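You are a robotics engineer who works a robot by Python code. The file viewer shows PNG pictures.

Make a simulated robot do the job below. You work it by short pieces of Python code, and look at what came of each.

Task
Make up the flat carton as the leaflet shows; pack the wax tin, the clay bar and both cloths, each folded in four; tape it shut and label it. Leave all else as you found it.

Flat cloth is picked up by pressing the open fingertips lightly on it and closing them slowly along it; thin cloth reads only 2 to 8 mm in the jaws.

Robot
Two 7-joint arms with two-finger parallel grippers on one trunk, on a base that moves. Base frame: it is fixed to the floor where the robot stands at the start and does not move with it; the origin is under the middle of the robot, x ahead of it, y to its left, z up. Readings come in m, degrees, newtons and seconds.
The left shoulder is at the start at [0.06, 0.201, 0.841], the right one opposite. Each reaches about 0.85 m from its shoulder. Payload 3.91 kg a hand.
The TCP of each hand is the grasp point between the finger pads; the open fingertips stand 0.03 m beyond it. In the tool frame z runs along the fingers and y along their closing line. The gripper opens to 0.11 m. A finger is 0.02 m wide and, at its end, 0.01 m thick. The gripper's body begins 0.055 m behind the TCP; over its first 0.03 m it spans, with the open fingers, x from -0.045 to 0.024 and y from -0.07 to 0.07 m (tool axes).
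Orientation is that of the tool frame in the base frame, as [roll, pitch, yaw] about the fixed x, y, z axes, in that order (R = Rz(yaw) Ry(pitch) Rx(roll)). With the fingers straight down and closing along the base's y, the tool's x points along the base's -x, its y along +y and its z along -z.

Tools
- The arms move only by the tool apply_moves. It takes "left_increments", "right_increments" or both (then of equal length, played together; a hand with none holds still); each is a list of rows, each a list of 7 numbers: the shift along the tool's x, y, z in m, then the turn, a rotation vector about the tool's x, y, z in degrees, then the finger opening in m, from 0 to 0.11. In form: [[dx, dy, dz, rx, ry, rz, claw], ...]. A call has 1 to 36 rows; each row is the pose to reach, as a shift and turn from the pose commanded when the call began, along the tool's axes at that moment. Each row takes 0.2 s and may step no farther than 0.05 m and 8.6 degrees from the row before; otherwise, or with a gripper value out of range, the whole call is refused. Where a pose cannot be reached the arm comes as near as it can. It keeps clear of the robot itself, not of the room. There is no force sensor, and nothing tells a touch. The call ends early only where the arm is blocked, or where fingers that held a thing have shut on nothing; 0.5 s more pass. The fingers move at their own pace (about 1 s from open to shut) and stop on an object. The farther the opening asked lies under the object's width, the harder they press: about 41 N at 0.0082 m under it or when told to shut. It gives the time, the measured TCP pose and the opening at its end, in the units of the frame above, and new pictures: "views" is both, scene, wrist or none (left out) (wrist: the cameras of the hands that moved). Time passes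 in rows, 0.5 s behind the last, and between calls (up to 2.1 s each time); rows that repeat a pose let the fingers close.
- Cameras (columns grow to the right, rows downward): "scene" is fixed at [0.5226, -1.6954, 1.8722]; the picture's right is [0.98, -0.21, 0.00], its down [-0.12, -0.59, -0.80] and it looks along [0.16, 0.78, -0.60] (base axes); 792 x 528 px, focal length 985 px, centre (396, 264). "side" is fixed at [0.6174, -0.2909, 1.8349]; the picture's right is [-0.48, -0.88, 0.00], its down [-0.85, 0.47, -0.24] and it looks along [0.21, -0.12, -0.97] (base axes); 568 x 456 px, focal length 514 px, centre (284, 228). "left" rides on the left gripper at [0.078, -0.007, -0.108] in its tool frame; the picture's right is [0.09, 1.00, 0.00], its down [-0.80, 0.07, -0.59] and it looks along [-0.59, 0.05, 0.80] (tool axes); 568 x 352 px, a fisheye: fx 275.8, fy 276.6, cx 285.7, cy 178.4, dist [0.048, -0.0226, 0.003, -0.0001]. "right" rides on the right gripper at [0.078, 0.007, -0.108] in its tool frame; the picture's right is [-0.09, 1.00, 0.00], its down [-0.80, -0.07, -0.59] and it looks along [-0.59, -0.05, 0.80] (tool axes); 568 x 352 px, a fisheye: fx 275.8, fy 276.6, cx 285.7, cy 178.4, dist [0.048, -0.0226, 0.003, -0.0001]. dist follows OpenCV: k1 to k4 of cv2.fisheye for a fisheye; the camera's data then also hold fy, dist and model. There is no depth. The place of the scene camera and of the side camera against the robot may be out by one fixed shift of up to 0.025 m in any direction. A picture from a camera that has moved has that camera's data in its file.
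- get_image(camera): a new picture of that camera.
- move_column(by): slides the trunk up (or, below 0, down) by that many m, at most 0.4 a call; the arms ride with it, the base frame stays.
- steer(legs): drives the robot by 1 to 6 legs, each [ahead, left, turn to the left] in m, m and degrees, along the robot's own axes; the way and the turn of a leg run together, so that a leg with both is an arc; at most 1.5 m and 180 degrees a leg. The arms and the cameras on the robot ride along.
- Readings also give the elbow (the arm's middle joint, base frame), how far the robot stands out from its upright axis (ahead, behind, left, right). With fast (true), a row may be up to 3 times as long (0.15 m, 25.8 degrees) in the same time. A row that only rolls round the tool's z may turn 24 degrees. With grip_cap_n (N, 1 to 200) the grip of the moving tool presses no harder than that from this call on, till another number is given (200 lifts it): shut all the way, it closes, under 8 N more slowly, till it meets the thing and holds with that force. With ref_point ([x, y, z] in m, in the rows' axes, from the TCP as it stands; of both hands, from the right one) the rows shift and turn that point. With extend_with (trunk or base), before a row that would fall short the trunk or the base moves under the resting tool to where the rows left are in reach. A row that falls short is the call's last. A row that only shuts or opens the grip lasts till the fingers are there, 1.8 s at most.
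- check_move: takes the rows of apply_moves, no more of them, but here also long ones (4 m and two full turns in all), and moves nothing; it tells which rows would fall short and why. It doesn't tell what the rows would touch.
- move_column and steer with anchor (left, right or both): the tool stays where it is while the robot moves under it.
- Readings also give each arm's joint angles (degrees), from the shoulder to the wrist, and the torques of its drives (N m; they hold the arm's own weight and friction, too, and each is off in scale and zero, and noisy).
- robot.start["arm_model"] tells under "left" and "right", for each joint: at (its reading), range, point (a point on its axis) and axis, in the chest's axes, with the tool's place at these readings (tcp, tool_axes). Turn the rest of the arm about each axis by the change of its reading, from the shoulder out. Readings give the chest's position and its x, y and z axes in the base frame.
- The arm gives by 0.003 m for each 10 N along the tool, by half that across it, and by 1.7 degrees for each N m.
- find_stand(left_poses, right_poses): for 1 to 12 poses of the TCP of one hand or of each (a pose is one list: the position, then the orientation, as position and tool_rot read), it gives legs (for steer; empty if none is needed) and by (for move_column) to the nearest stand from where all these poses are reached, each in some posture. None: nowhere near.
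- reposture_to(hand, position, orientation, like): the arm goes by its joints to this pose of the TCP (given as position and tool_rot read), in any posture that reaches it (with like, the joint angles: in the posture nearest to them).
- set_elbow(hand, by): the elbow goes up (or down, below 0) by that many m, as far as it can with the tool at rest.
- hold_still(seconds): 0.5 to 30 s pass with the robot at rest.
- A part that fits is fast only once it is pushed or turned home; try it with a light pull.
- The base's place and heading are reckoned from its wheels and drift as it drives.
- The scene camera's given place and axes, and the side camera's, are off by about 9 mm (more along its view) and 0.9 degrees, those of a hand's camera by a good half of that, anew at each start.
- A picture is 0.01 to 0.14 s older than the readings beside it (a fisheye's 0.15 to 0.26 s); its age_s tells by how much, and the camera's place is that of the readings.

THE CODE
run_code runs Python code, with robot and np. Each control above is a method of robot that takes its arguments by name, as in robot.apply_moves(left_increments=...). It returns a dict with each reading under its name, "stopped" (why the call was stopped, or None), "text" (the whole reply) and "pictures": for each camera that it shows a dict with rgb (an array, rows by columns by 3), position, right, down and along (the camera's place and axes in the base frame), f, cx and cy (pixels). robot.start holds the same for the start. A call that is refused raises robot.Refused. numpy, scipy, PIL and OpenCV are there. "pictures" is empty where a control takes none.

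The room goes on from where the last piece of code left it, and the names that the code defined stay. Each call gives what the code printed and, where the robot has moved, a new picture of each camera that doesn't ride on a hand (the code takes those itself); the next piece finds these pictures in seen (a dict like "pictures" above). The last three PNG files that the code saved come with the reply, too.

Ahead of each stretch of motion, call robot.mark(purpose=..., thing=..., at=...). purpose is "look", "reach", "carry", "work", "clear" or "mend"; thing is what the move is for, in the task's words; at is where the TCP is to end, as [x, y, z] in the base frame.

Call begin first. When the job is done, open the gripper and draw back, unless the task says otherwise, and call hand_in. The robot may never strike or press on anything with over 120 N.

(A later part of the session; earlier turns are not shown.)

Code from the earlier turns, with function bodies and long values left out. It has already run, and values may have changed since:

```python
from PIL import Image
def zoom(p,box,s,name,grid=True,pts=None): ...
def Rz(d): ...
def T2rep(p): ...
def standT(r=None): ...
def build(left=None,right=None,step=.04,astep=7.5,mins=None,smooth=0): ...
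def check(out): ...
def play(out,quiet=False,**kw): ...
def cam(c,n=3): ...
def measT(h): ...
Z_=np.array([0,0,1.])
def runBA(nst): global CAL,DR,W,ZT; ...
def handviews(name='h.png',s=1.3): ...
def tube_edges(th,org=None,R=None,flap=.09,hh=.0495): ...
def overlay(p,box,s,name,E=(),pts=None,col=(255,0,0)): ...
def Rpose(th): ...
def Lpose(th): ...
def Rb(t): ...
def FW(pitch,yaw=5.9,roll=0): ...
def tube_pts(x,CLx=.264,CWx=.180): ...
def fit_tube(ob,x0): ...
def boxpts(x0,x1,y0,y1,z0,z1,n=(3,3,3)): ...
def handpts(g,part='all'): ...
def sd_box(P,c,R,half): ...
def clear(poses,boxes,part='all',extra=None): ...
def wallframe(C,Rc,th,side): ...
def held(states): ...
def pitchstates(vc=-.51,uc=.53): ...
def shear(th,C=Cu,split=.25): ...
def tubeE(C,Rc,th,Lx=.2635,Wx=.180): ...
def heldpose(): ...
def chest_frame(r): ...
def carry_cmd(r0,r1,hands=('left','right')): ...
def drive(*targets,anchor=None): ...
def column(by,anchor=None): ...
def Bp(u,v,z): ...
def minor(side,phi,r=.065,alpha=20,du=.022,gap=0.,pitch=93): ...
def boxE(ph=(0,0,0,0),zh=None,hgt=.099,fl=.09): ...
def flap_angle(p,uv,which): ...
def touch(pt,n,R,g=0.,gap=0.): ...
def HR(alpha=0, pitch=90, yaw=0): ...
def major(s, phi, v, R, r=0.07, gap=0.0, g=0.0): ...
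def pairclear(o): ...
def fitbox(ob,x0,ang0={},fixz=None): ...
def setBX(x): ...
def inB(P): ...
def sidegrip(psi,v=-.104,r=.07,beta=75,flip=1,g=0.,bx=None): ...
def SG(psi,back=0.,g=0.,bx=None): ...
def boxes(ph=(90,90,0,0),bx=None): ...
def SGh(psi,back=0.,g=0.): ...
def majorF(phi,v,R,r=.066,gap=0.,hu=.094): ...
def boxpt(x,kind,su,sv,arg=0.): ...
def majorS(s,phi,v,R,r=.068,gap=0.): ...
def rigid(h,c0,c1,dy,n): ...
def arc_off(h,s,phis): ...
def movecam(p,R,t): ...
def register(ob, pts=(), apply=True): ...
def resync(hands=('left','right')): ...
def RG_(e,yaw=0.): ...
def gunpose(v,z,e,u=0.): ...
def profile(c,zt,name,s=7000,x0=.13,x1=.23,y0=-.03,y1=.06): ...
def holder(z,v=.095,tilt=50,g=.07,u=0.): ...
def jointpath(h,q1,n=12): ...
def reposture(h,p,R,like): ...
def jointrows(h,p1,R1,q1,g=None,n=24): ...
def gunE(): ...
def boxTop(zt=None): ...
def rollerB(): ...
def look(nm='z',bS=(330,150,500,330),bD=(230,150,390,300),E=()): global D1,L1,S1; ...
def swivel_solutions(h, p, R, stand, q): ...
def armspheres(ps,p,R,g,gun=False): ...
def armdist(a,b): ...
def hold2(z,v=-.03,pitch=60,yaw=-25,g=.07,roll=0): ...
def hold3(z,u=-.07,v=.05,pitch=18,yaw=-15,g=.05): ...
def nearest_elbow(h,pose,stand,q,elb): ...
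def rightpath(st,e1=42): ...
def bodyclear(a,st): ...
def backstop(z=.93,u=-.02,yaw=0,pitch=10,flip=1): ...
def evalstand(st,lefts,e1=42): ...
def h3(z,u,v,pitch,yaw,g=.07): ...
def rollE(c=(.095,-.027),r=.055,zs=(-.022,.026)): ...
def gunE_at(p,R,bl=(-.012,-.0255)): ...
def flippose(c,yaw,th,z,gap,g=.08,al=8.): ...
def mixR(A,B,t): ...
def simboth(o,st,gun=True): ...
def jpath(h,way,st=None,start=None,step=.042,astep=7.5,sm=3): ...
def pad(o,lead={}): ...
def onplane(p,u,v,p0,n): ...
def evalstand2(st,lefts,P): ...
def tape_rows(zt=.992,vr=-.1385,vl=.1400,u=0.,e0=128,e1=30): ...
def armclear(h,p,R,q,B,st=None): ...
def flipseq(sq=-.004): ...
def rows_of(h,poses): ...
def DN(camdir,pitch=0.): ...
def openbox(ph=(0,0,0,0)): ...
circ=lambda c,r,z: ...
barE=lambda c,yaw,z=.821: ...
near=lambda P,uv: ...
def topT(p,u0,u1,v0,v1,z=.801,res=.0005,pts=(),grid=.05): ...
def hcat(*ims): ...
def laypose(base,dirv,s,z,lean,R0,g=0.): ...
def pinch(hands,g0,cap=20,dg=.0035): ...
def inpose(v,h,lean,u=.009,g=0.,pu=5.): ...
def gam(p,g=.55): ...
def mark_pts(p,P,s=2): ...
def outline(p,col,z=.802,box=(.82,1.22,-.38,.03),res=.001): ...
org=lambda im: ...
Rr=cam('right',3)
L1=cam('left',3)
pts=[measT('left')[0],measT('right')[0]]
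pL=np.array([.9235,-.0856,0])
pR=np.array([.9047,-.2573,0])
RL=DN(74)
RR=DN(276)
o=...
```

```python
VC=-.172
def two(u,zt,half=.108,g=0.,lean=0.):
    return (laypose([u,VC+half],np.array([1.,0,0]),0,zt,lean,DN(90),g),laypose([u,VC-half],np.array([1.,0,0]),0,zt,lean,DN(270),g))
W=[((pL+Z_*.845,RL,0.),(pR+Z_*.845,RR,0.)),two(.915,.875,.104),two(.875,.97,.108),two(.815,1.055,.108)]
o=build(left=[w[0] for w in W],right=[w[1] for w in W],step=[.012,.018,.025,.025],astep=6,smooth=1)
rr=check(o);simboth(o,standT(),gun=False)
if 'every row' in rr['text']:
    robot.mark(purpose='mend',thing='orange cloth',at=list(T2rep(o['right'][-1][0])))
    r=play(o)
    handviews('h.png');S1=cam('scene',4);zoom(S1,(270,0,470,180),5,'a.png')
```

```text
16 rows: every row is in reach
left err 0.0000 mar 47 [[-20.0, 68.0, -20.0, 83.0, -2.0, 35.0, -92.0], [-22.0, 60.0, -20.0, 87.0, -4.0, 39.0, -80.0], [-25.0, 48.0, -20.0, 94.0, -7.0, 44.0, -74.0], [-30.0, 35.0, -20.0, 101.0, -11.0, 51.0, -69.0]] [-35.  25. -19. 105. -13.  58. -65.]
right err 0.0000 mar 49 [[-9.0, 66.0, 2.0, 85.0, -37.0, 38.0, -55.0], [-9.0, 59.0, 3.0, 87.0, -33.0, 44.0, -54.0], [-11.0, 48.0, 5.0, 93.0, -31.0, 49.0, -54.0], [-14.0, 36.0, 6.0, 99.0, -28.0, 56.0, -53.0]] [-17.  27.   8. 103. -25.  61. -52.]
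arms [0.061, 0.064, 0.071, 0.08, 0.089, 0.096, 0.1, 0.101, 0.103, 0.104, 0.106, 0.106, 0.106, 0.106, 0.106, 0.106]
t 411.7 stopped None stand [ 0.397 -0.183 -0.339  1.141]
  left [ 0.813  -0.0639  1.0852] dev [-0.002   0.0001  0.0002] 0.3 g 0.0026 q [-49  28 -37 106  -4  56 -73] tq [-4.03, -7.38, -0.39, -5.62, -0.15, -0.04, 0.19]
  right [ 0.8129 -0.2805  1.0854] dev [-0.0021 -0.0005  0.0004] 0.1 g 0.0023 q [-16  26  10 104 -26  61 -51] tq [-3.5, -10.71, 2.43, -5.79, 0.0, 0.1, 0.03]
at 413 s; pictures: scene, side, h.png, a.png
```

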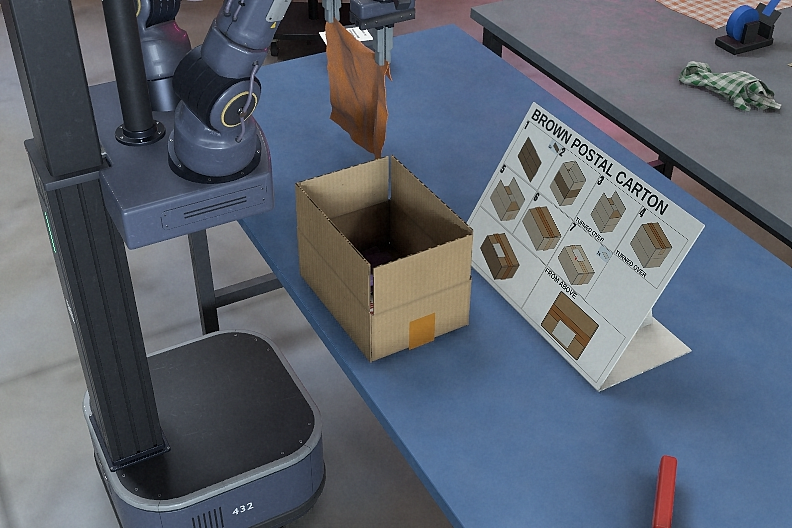

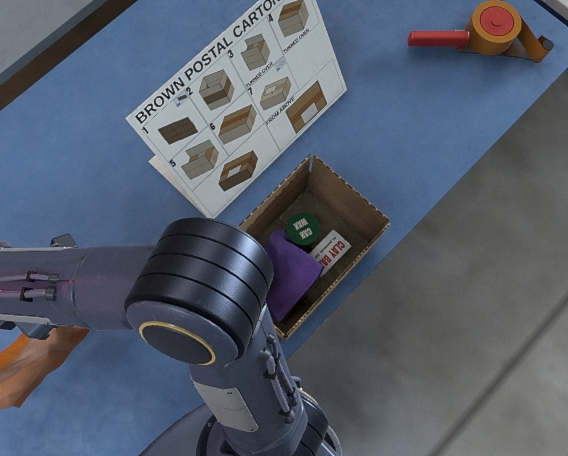

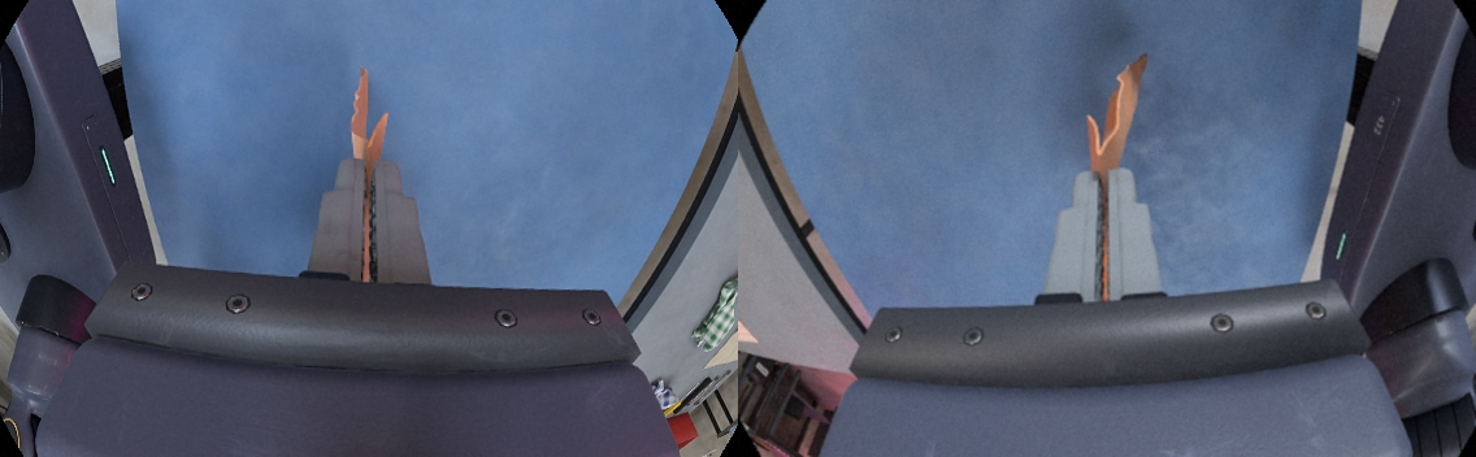

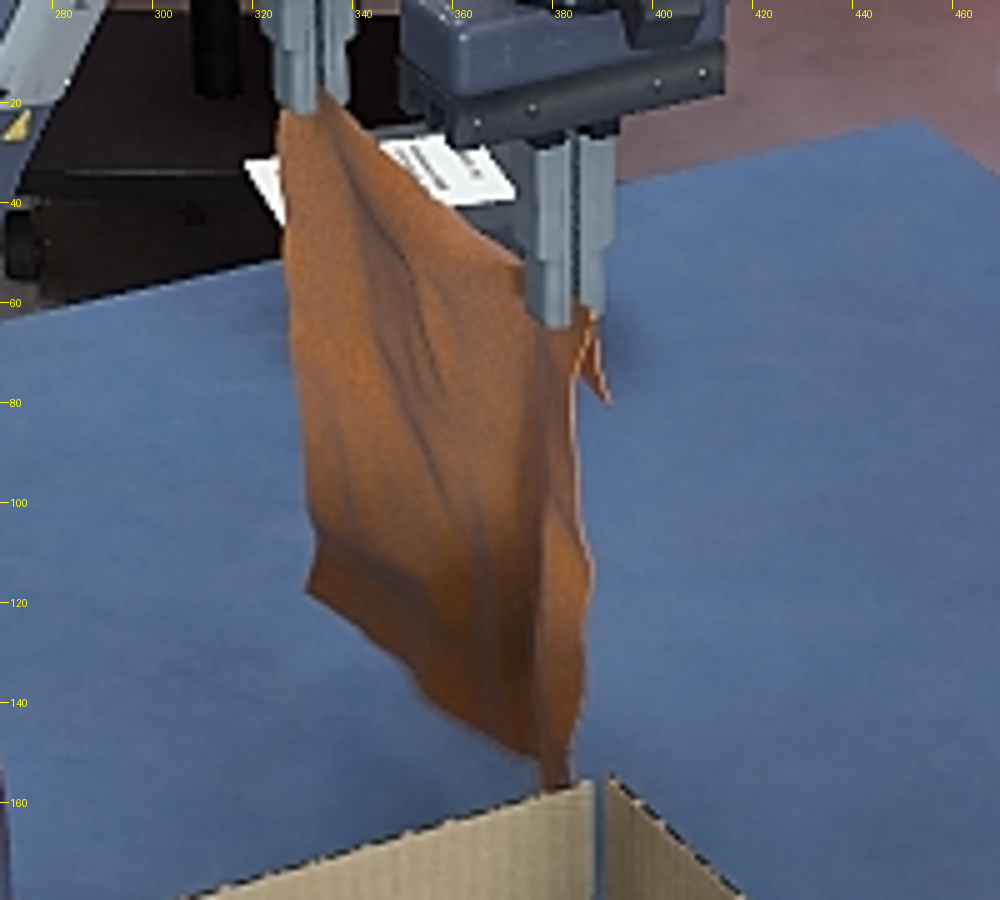

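```python
handviews('h.png');S1=cam('scene',4);zoom(S1,(270,0,470,180),5,'a.png')
W=[two(.812,1.03),two(.845,1.0),two(.915,.952),two(.99,.888),two(1.04,.835),two(1.06,.812),two(1.058,.805)]
o=build(left=[w[0] for w in W],right=[w[1] for w in W],step=[.015,.018,.02,.02,.018,.012,.007],astep=6)
rr=check(o);simboth(o,standT(),gun=False);
```

```text
25 rows: every row is in reach
left err 0.0000 mar 34 [[-46.0, 29.0, -35.0, 106.0, -4.0, 54.0, -73.0], [-32.0, 41.0, -27.0, 97.0, -3.0, 49.0, -76.0], [-20.0, 57.0, -19.0, 77.0, -5.0, 51.0, -77.0], [-11.0, 74.0, -14.0, 53.0, -8.0, 57.0, -78.0], [-7.0, 84.0, -10.0, 38.0, -11.0, 61.0, -78.0]] [ -7.  84. -10.  38. -11.  61. -78.]
right err 0.0000 mar 32 [[-15.0, 28.0, 9.0, 105.0, -26.0, 59.0, -51.0], [-13.0, 41.0, 6.0, 96.0, -29.0, 54.0, -54.0], [-9.0, 58.0, 4.0, 75.0, -29.0, 55.0, -61.0], [-6.0, 75.0, 4.0, 51.0, -28.0, 60.0, -68.0], [-5.0, 86.0, 4.0, 35.0, -26.0, 64.0, -72.0]] [ -5.  86.   4.  35. -26.  64. -72.]
arms [0.106, 0.106, 0.106, 0.106, 0.106, 0.106, 0.106, 0.106, 0.106, 0.106, 0.106, 0.106, 0.106, 0.106, 0.106, 0.106, 0.106, 0.106, 0.106, 0.106, 0.106, 0.106, 0.106, 0.106, 0.106]
at 413 s; pictures: scene, side, h.png, a.png
```

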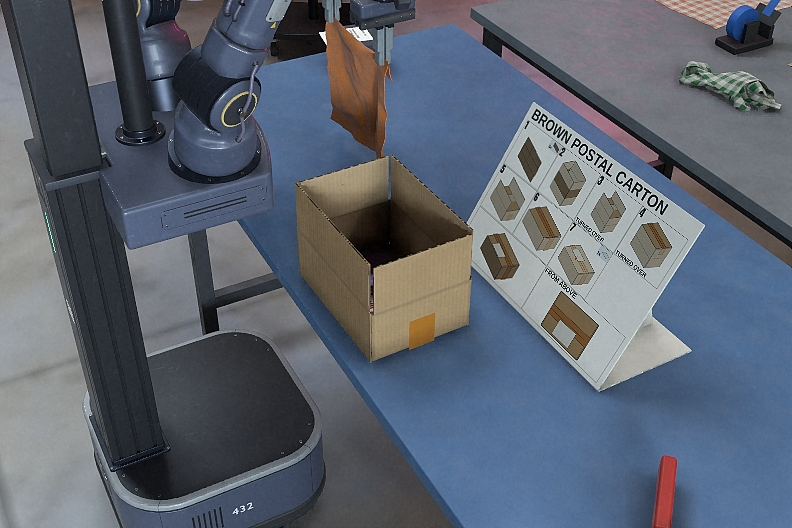

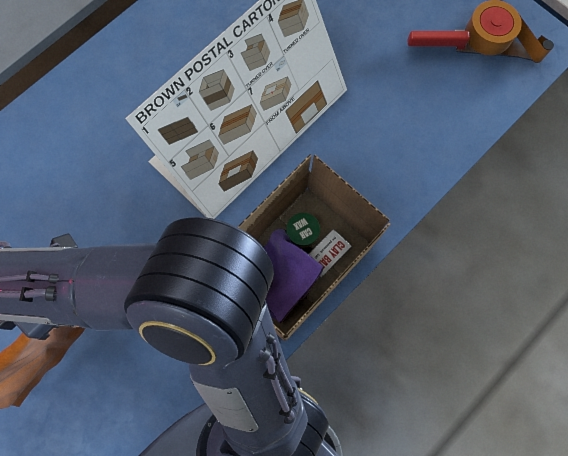

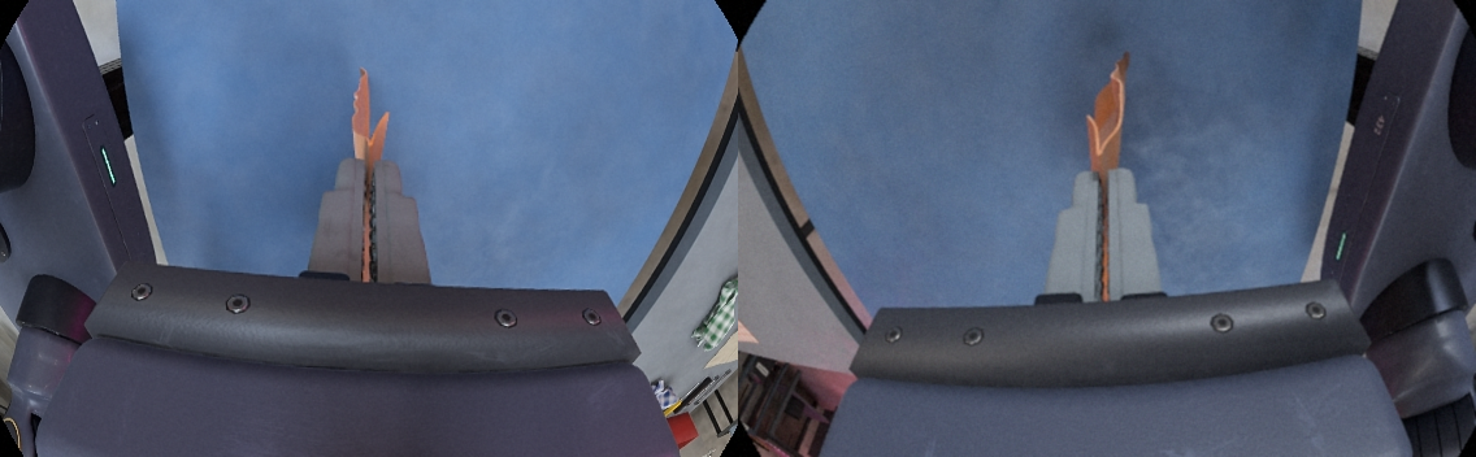

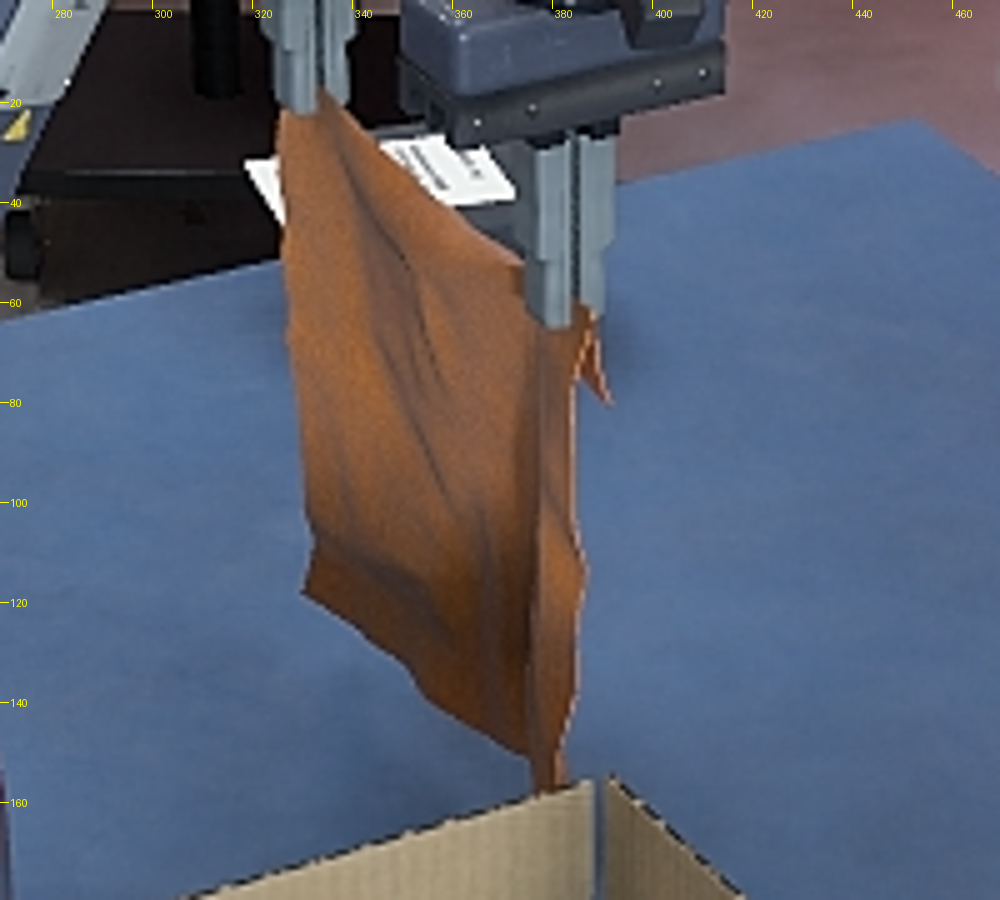

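```python
W=[two(.815,1.03),two(.845,1.0),two(.915,.952),two(.99,.888),two(1.04,.836),two(1.06,.818)]
o=build(left=[w[0] for w in W],right=[w[1] for w in W],step=[.015,.018,.02,.02,.018,.012],astep=6)
robot.mark(purpose='mend',thing='orange cloth',at=list(T2rep(o['right'][-1][0])))
r=play(o)
L1,Rr=handviews('h.png');S1=cam('scene',4);zoom(S1,(330,50,530,200),5,'a.png')
```

```text
t 418.5 stopped None stand [ 0.397 -0.183 -0.339  1.14 ]
  left [ 1.0592 -0.0639  0.849 ] dev [-0.0008  0.0001  0.001 ] 0.5 g 0.0026 q [-13  82 -26  41   6  60 -85] tq [-7.84, -19.26, -0.82, -5.88, -0.05, -0.21, 0.11]
  right [ 1.0583 -0.28    0.8486] dev [-0.0017  0.      0.0006] 0.1 g 0.0023 q [ -5  83   6  38 -30  64 -70] tq [-7.04, -21.28, 1.39, -5.46, -0.12, -0.02, 0.09]
at 419 s; pictures: scene, side, h.png, a.png
```

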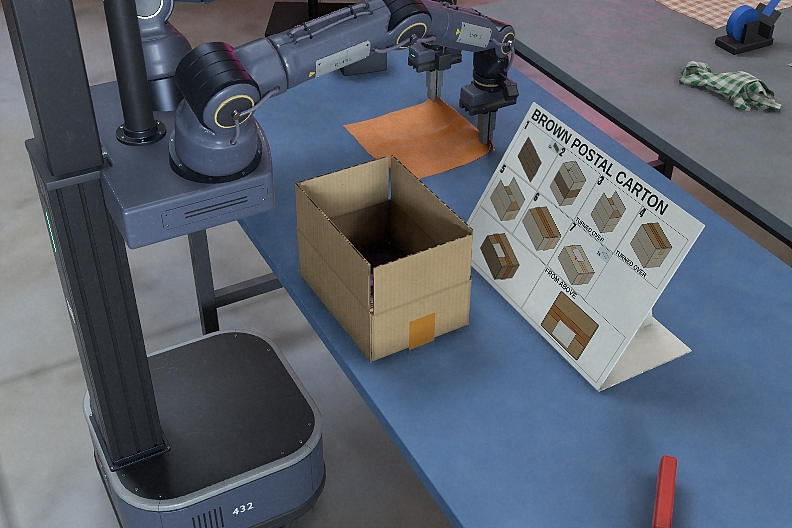

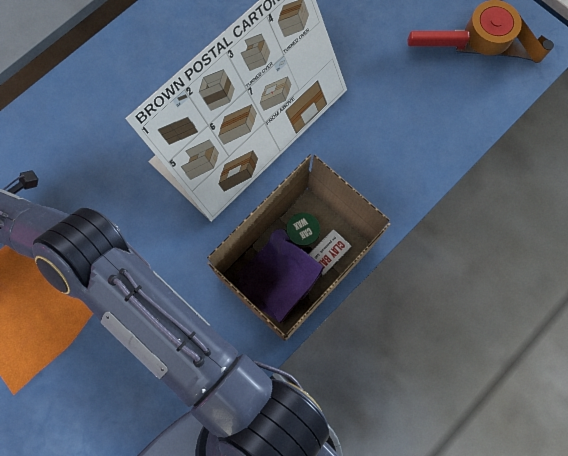

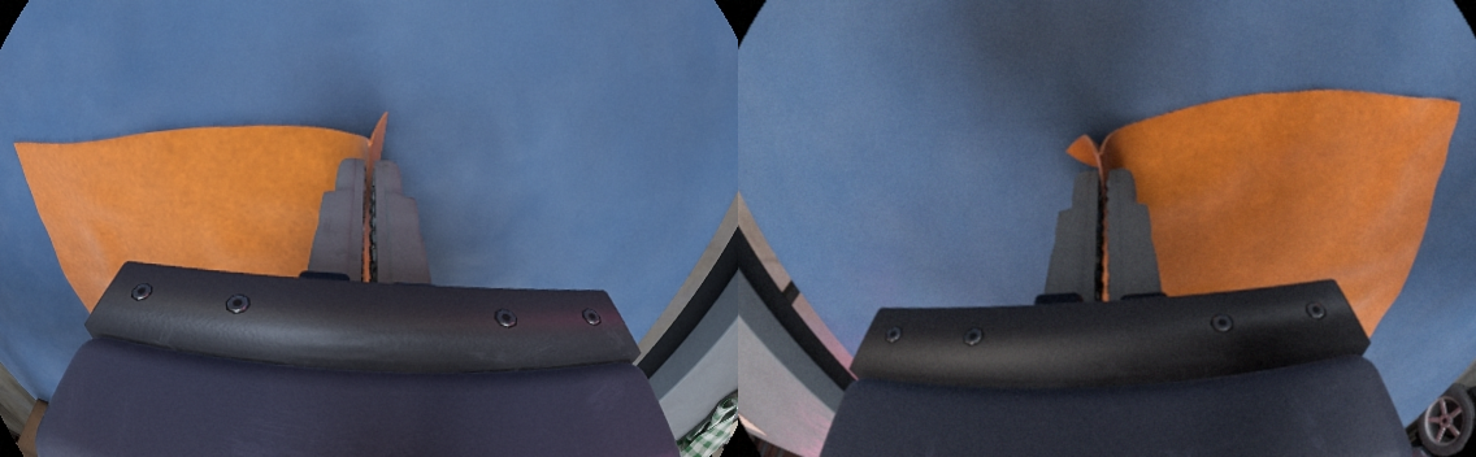

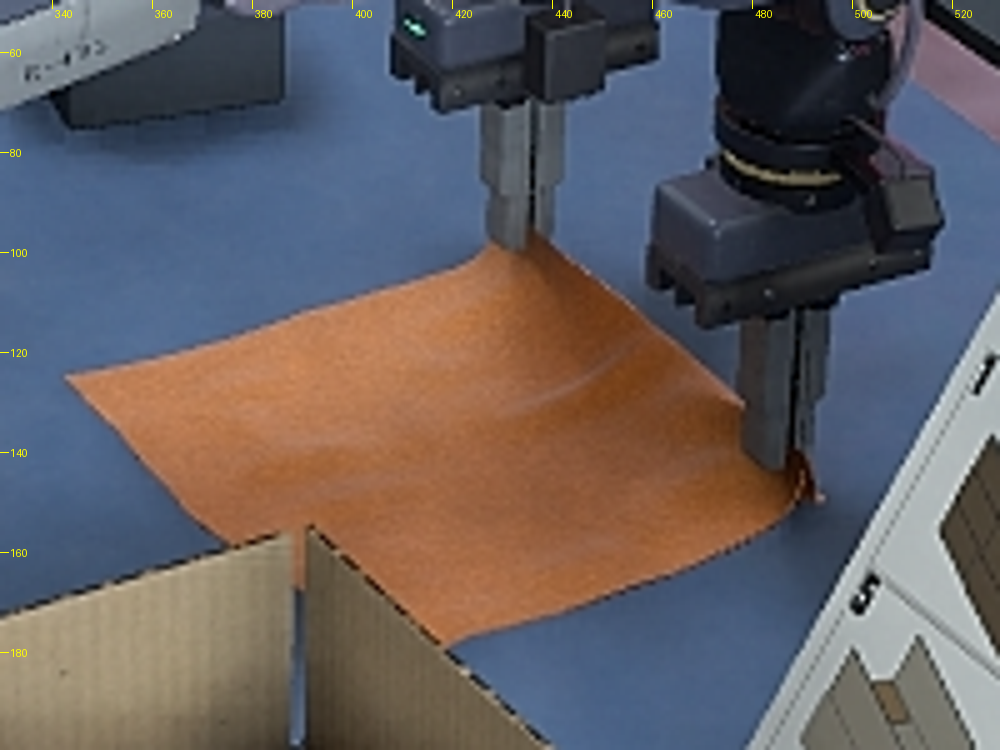

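```python
W=[two(1.056,.806),two(1.056,.799),two(1.079,.799,g=.046),two(1.079,.83,g=.05)]
o=build(left=[w[0] for w in W],right=[w[1] for w in W],step=[.008,.005,.004,.02],astep=6,mins=[1,2,7,2])
rr=check(o)
if 'every row' in rr['text']:
    r=play(o)
    L1,Rr=handviews('h.png');S1=cam('scene',4);zoom(S1,(330,50,530,200),5,'a.png')
```

```text
13 rows: every row is in reach
t 421.7 stopped None stand [ 0.397 -0.183 -0.339  1.14 ]
  left [ 1.0788 -0.0643  0.8617] dev [-0.0002 -0.0003  0.0017] 0.5 g 0.0502 q [-11  85 -25  31   6  67 -84] tq [-7.59, -18.65, -0.85, -6.73, -0.08, -0.01, 0.15]
  right [ 1.0783 -0.2805  0.8603] dev [-0.0007 -0.0005  0.0003] 0.2 g 0.0484 q [ -5  87   7  27 -29  70 -74] tq [-7.04, -20.94, 1.5, -6.45, 0.01, 0.12, -0.03]
at 422 s; pictures: scene, side, h.png, a.png
```

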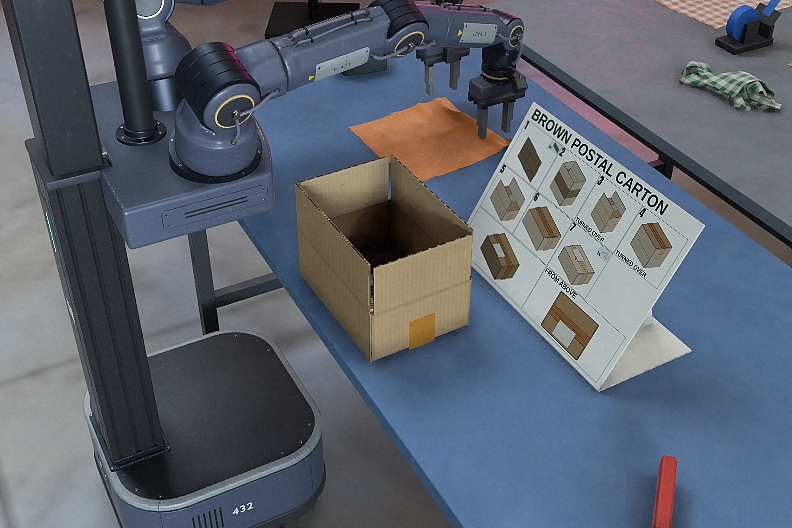

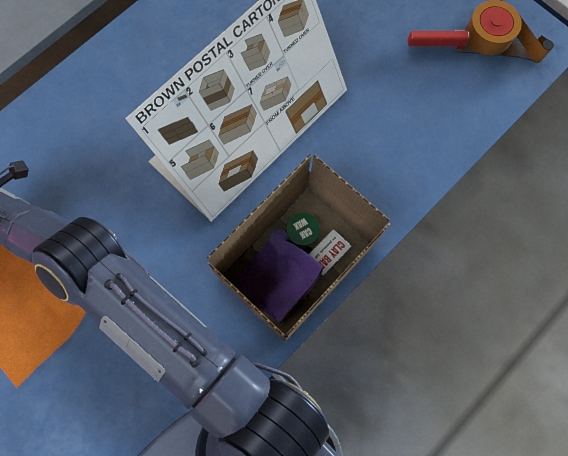

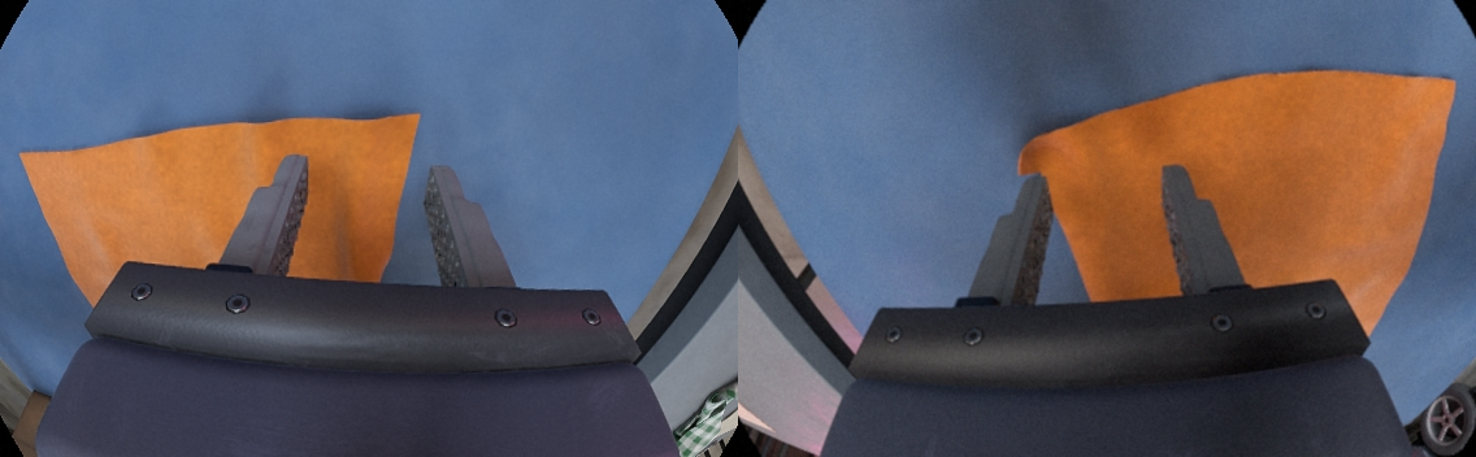

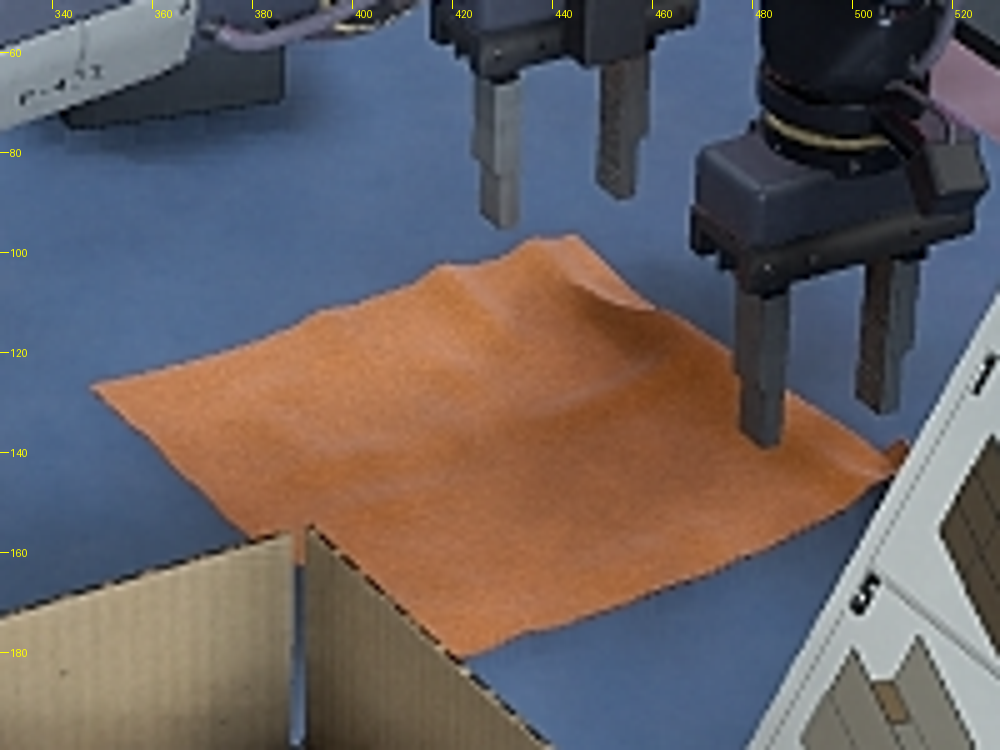

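```python
L1=cam('left',3);Rr=cam('right',3);S1=cam('scene',4);D1=cam('side',4)
hcat(topT(L1,.78,1.16,-.36,.0,z=.803,res=.0006),topT(Rr,.78,1.16,-.36,.0,z=.803,res=.0006)).save('a.png')
hcat(topT(S1,.78,1.16,-.36,.0,z=.803,res=.0006),topT(D1,.78,1.16,-.36,.0,z=.803,res=.0006)).save('b.png')
zoom(Rr,(180,60,330,180),6,'c.png')
```

```text
at 422 s; pictures: a.png, b.png, c.png
```

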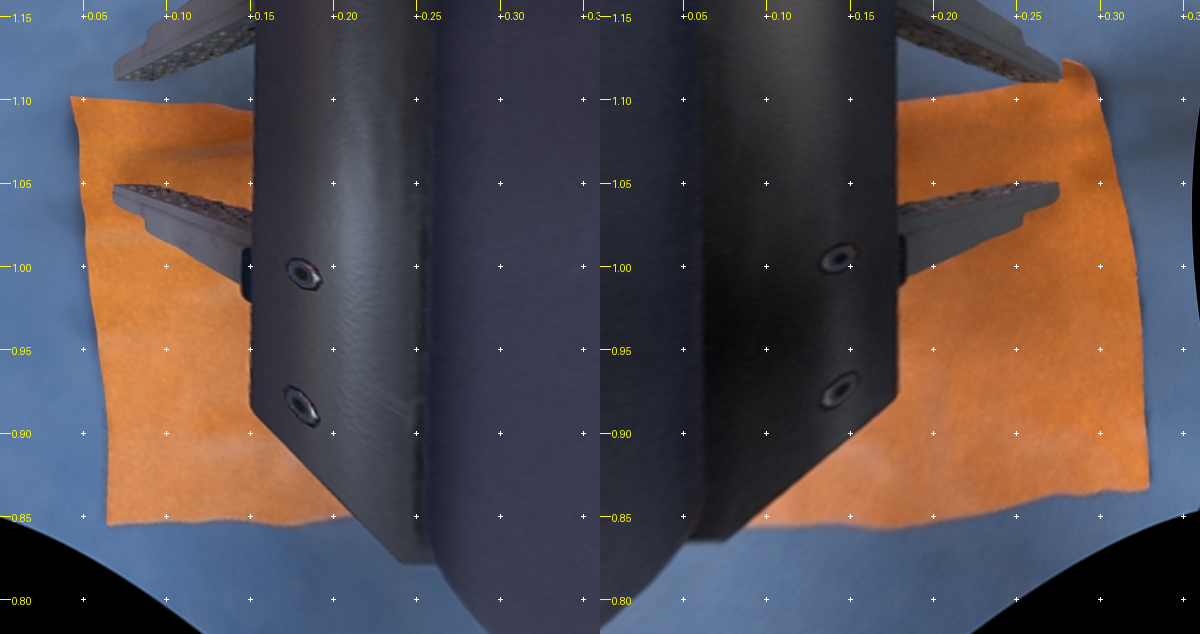

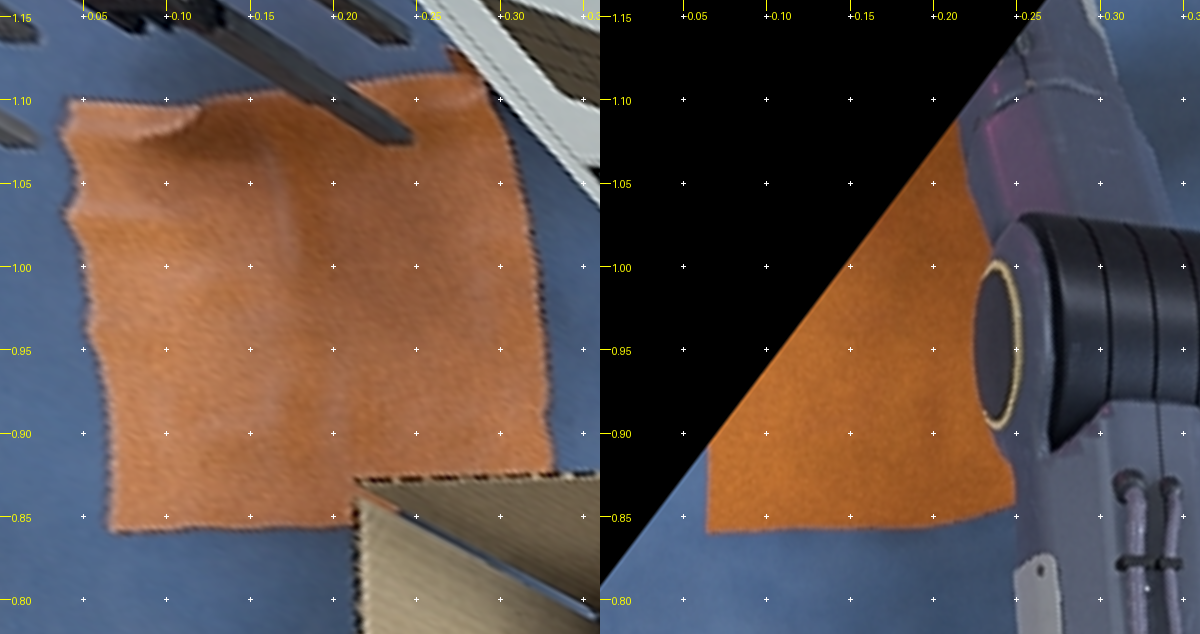

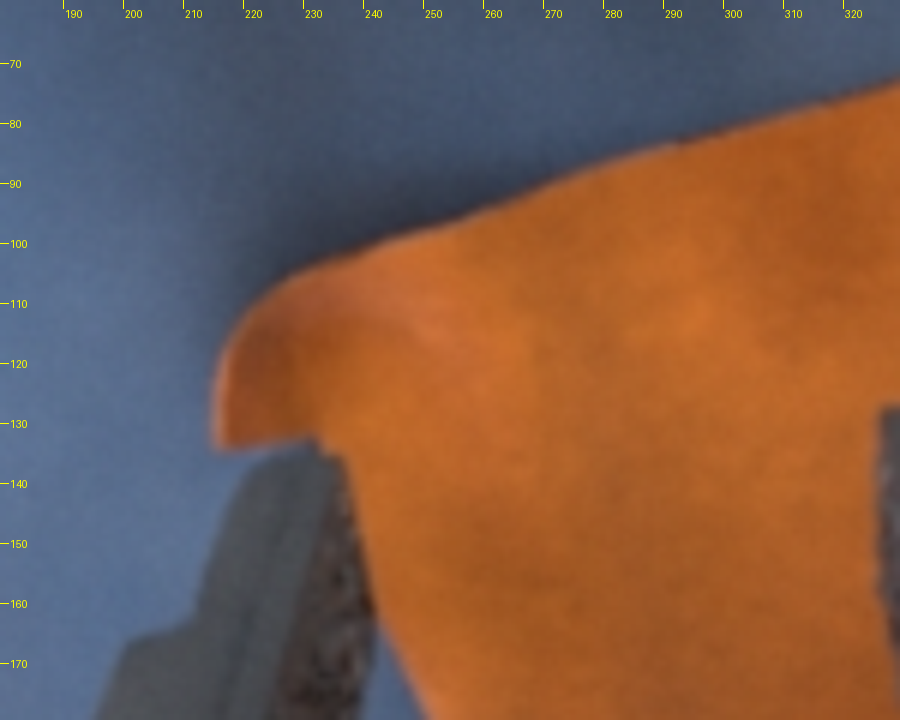

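```python
bL=np.array([.979,-.088,0]);bR=np.array([.9945,-.285,0]);yawO=4.5
eu=Rz(yawO)[:,0];ev=Rz(yawO)[:,1];RL=DN(90+yawO);RR=DN(270+yawO)
o=build(left=[(bL+Z_*.86+eu*.012,RL,.05),(bL+Z_*.84,RL,.05),(bL+Z_*.8275,RL,.05)],right=[(bR+Z_*.86+eu*.012,RR,.05),(bR+Z_*.84,RR,.05),(bR+Z_*.8275,RR,.05)],step=[.03,.015,.005])
rr=check(o)
robot.mark(purpose='reach',thing='orange cloth',at=list(T2rep(o['right'][-1][0])))
r=play(o)
robot.mark(purpose='work',thing='orange cloth',at=list(T2rep(bR+Z_*.965)))
r=pinch(['left','right'],.05)
L1,Rr=handviews('h.png');S1=cam('scene',4);zoom(S1,(330,50,530,200),5,'a.png')
```

```text
9 rows: every row is in reach
t 424.3 stopped None stand [ 0.397 -0.183 -0.339  1.141]
  left [ 0.9781 -0.0875  0.8313] dev [-0.0009  0.0005  0.0038] 0.5 g 0.0502 q [-21  75 -27  68   9  43 -80] tq [-6.0, -14.21, -0.7, -3.62, 0.03, -0.23, 0.13]
  right [ 0.9938 -0.2849  0.8312] dev [-0.0007  0.0001  0.0037] 0.1 g 0.0507 q [ -4  74   4  63 -32  50 -67] tq [-5.46, -15.71, 1.67, -2.89, 0.04, 0.06, 0.05]
t 430.1 stopped None stand [ 0.397 -0.183 -0.339  1.141]
  left [ 0.9784 -0.0876  0.8314] dev [-0.0006 -0.0001  0.0042] 0.6 g 0.0026 q [-21  75 -26  68   9  43 -80] tq [-5.12, -14.32, -1.76, -3.85, -0.29, -0.32, 0.12]
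  right [ 0.9938 -0.285   0.8313] dev [-0.0007  0.0005  0.0041] 0.5 g 0.0023 q [ -4  74   4  63 -32  50 -67] tq [-3.99, -15.05, 0.66, -3.19, -0.27, 0.2, -0.01]
at 430 s; pictures: scene, side, h.png, a.png
```

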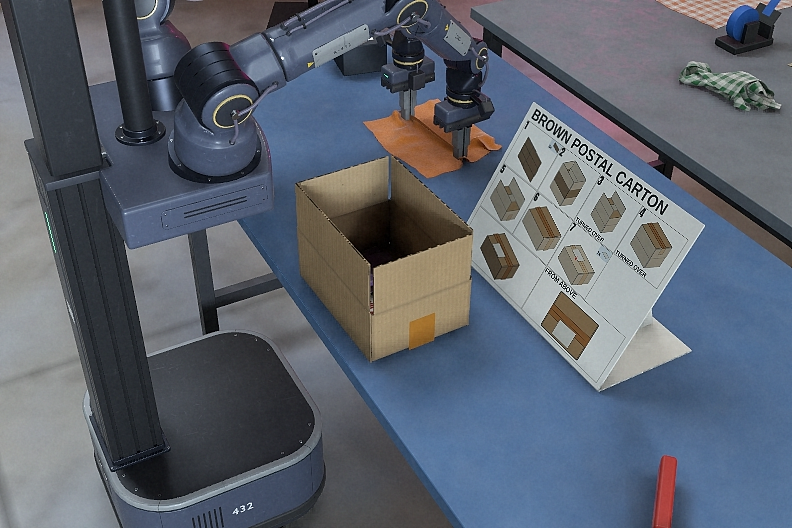

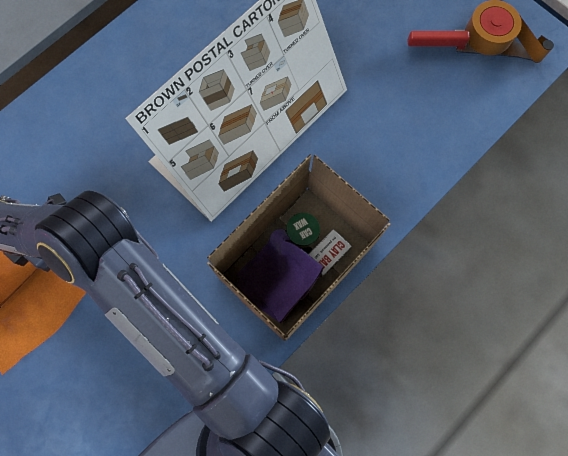

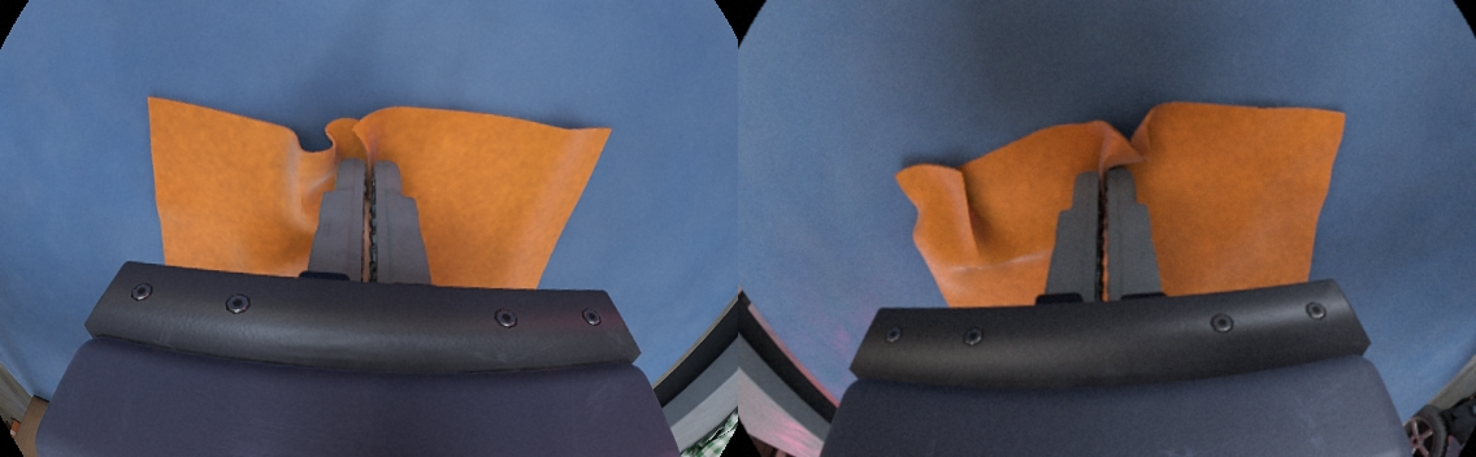

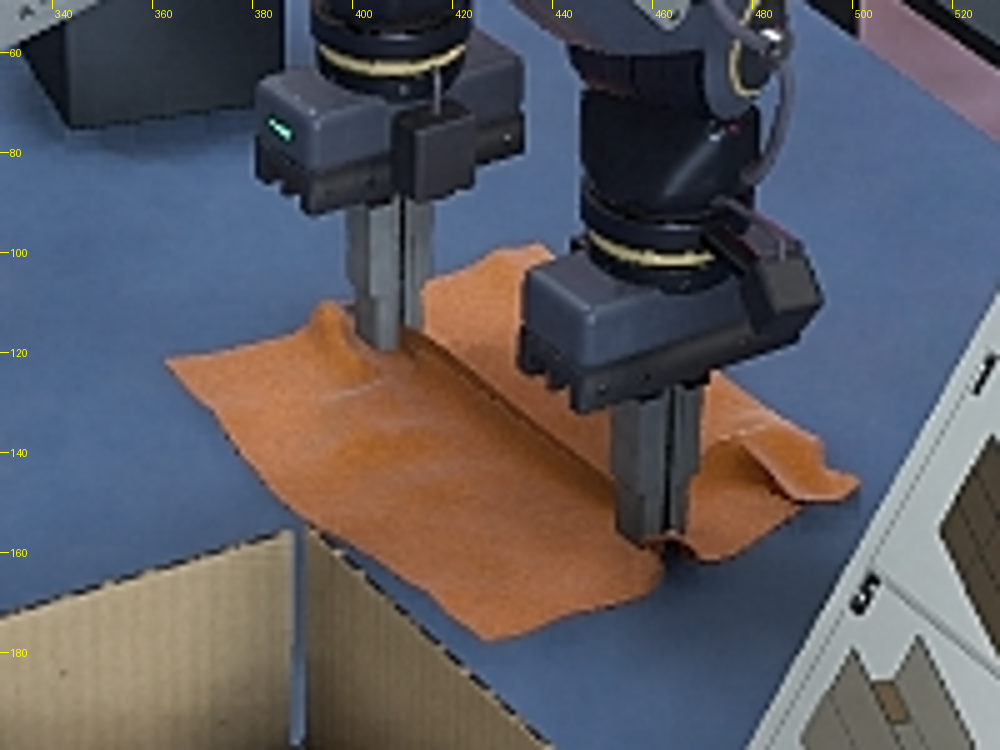

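```python
o=build(left=[(bL+Z_*.85,RL,0.),(bL+ev*.002+Z_*.97,RL,0.)],right=[(bR+Z_*.85,RR,0.),(bR-ev*.002+Z_*.97,RR,0.)],step=[.012,.02])
r=play(o)
L1,Rr=handviews('h.png');S1=cam('scene',4);zoom(S1,(350,30,550,190),5,'a.png')
```

```text
t 432.5 stopped None stand [ 0.397 -0.183 -0.339  1.141]
  left [ 0.9774 -0.0873  0.9717] dev [-0.0014 -0.0013  0.0017] 0.5 g 0.0026 q [-27  59 -28  71   5  56 -77] tq [-4.79, -15.76, -2.86, -5.41, -0.84, 0.16, 0.15]
  right [ 0.9929 -0.2862  0.9715] dev [-0.0017  0.0008  0.0015] 0.4 g 0.0023 q [ -8  58   7  66 -29  62 -68] tq [-4.23, -18.5, 0.78, -6.25, -0.73, 0.41, -0.01]
at 434 s; pictures: scene, side, h.png, a.png
```

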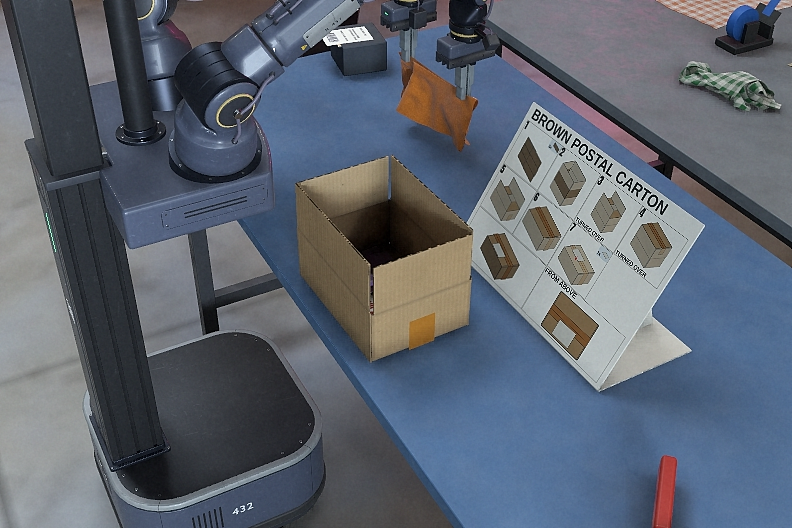

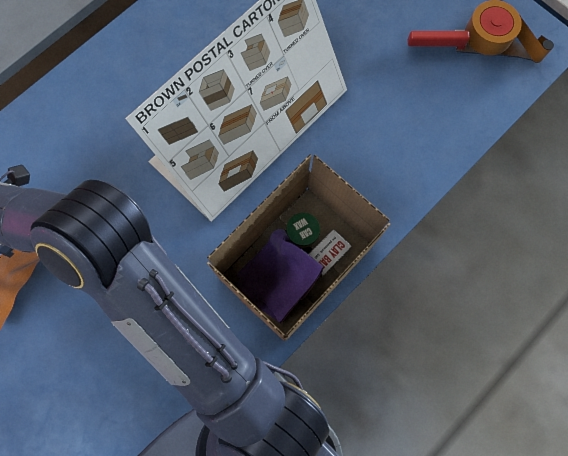

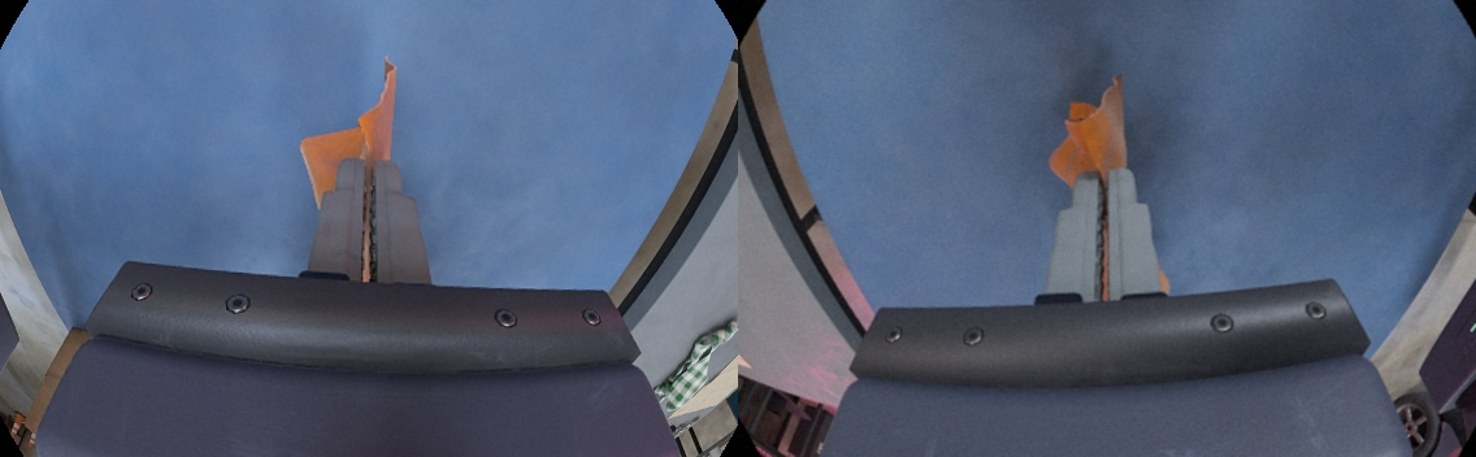

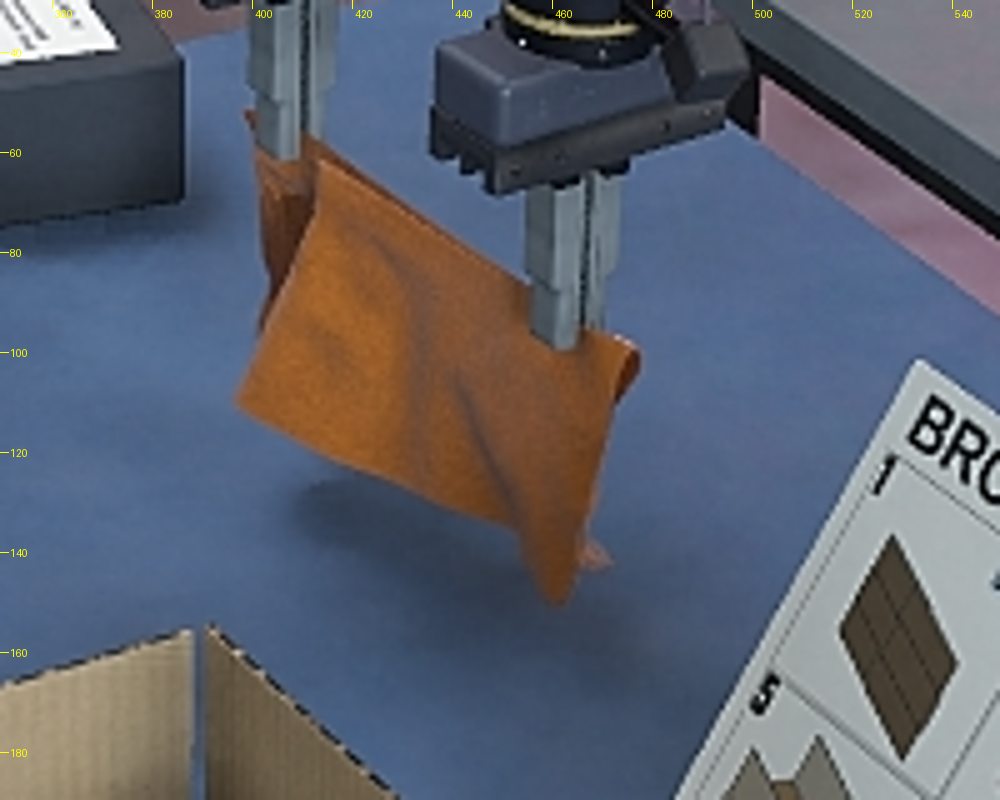

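```python
L1=cam('left',3);Rr=cam('right',3);S1=cam('scene',6);D1=cam('side',4)
zoom(S1,(380,40,500,170),8,'a.png')
zoom(L1,(200,30,360,190),5,'t1.png');zoom(Rr,(200,30,360,240),4,'t2.png')
hcat(Image.open('t1.png'),Image.open('t2.png')).save('b.png')
zoom(D1,(0,220,100,360),6,'c.png')
```

```text
at 436 s; pictures: t2.png, b.png, c.png
```

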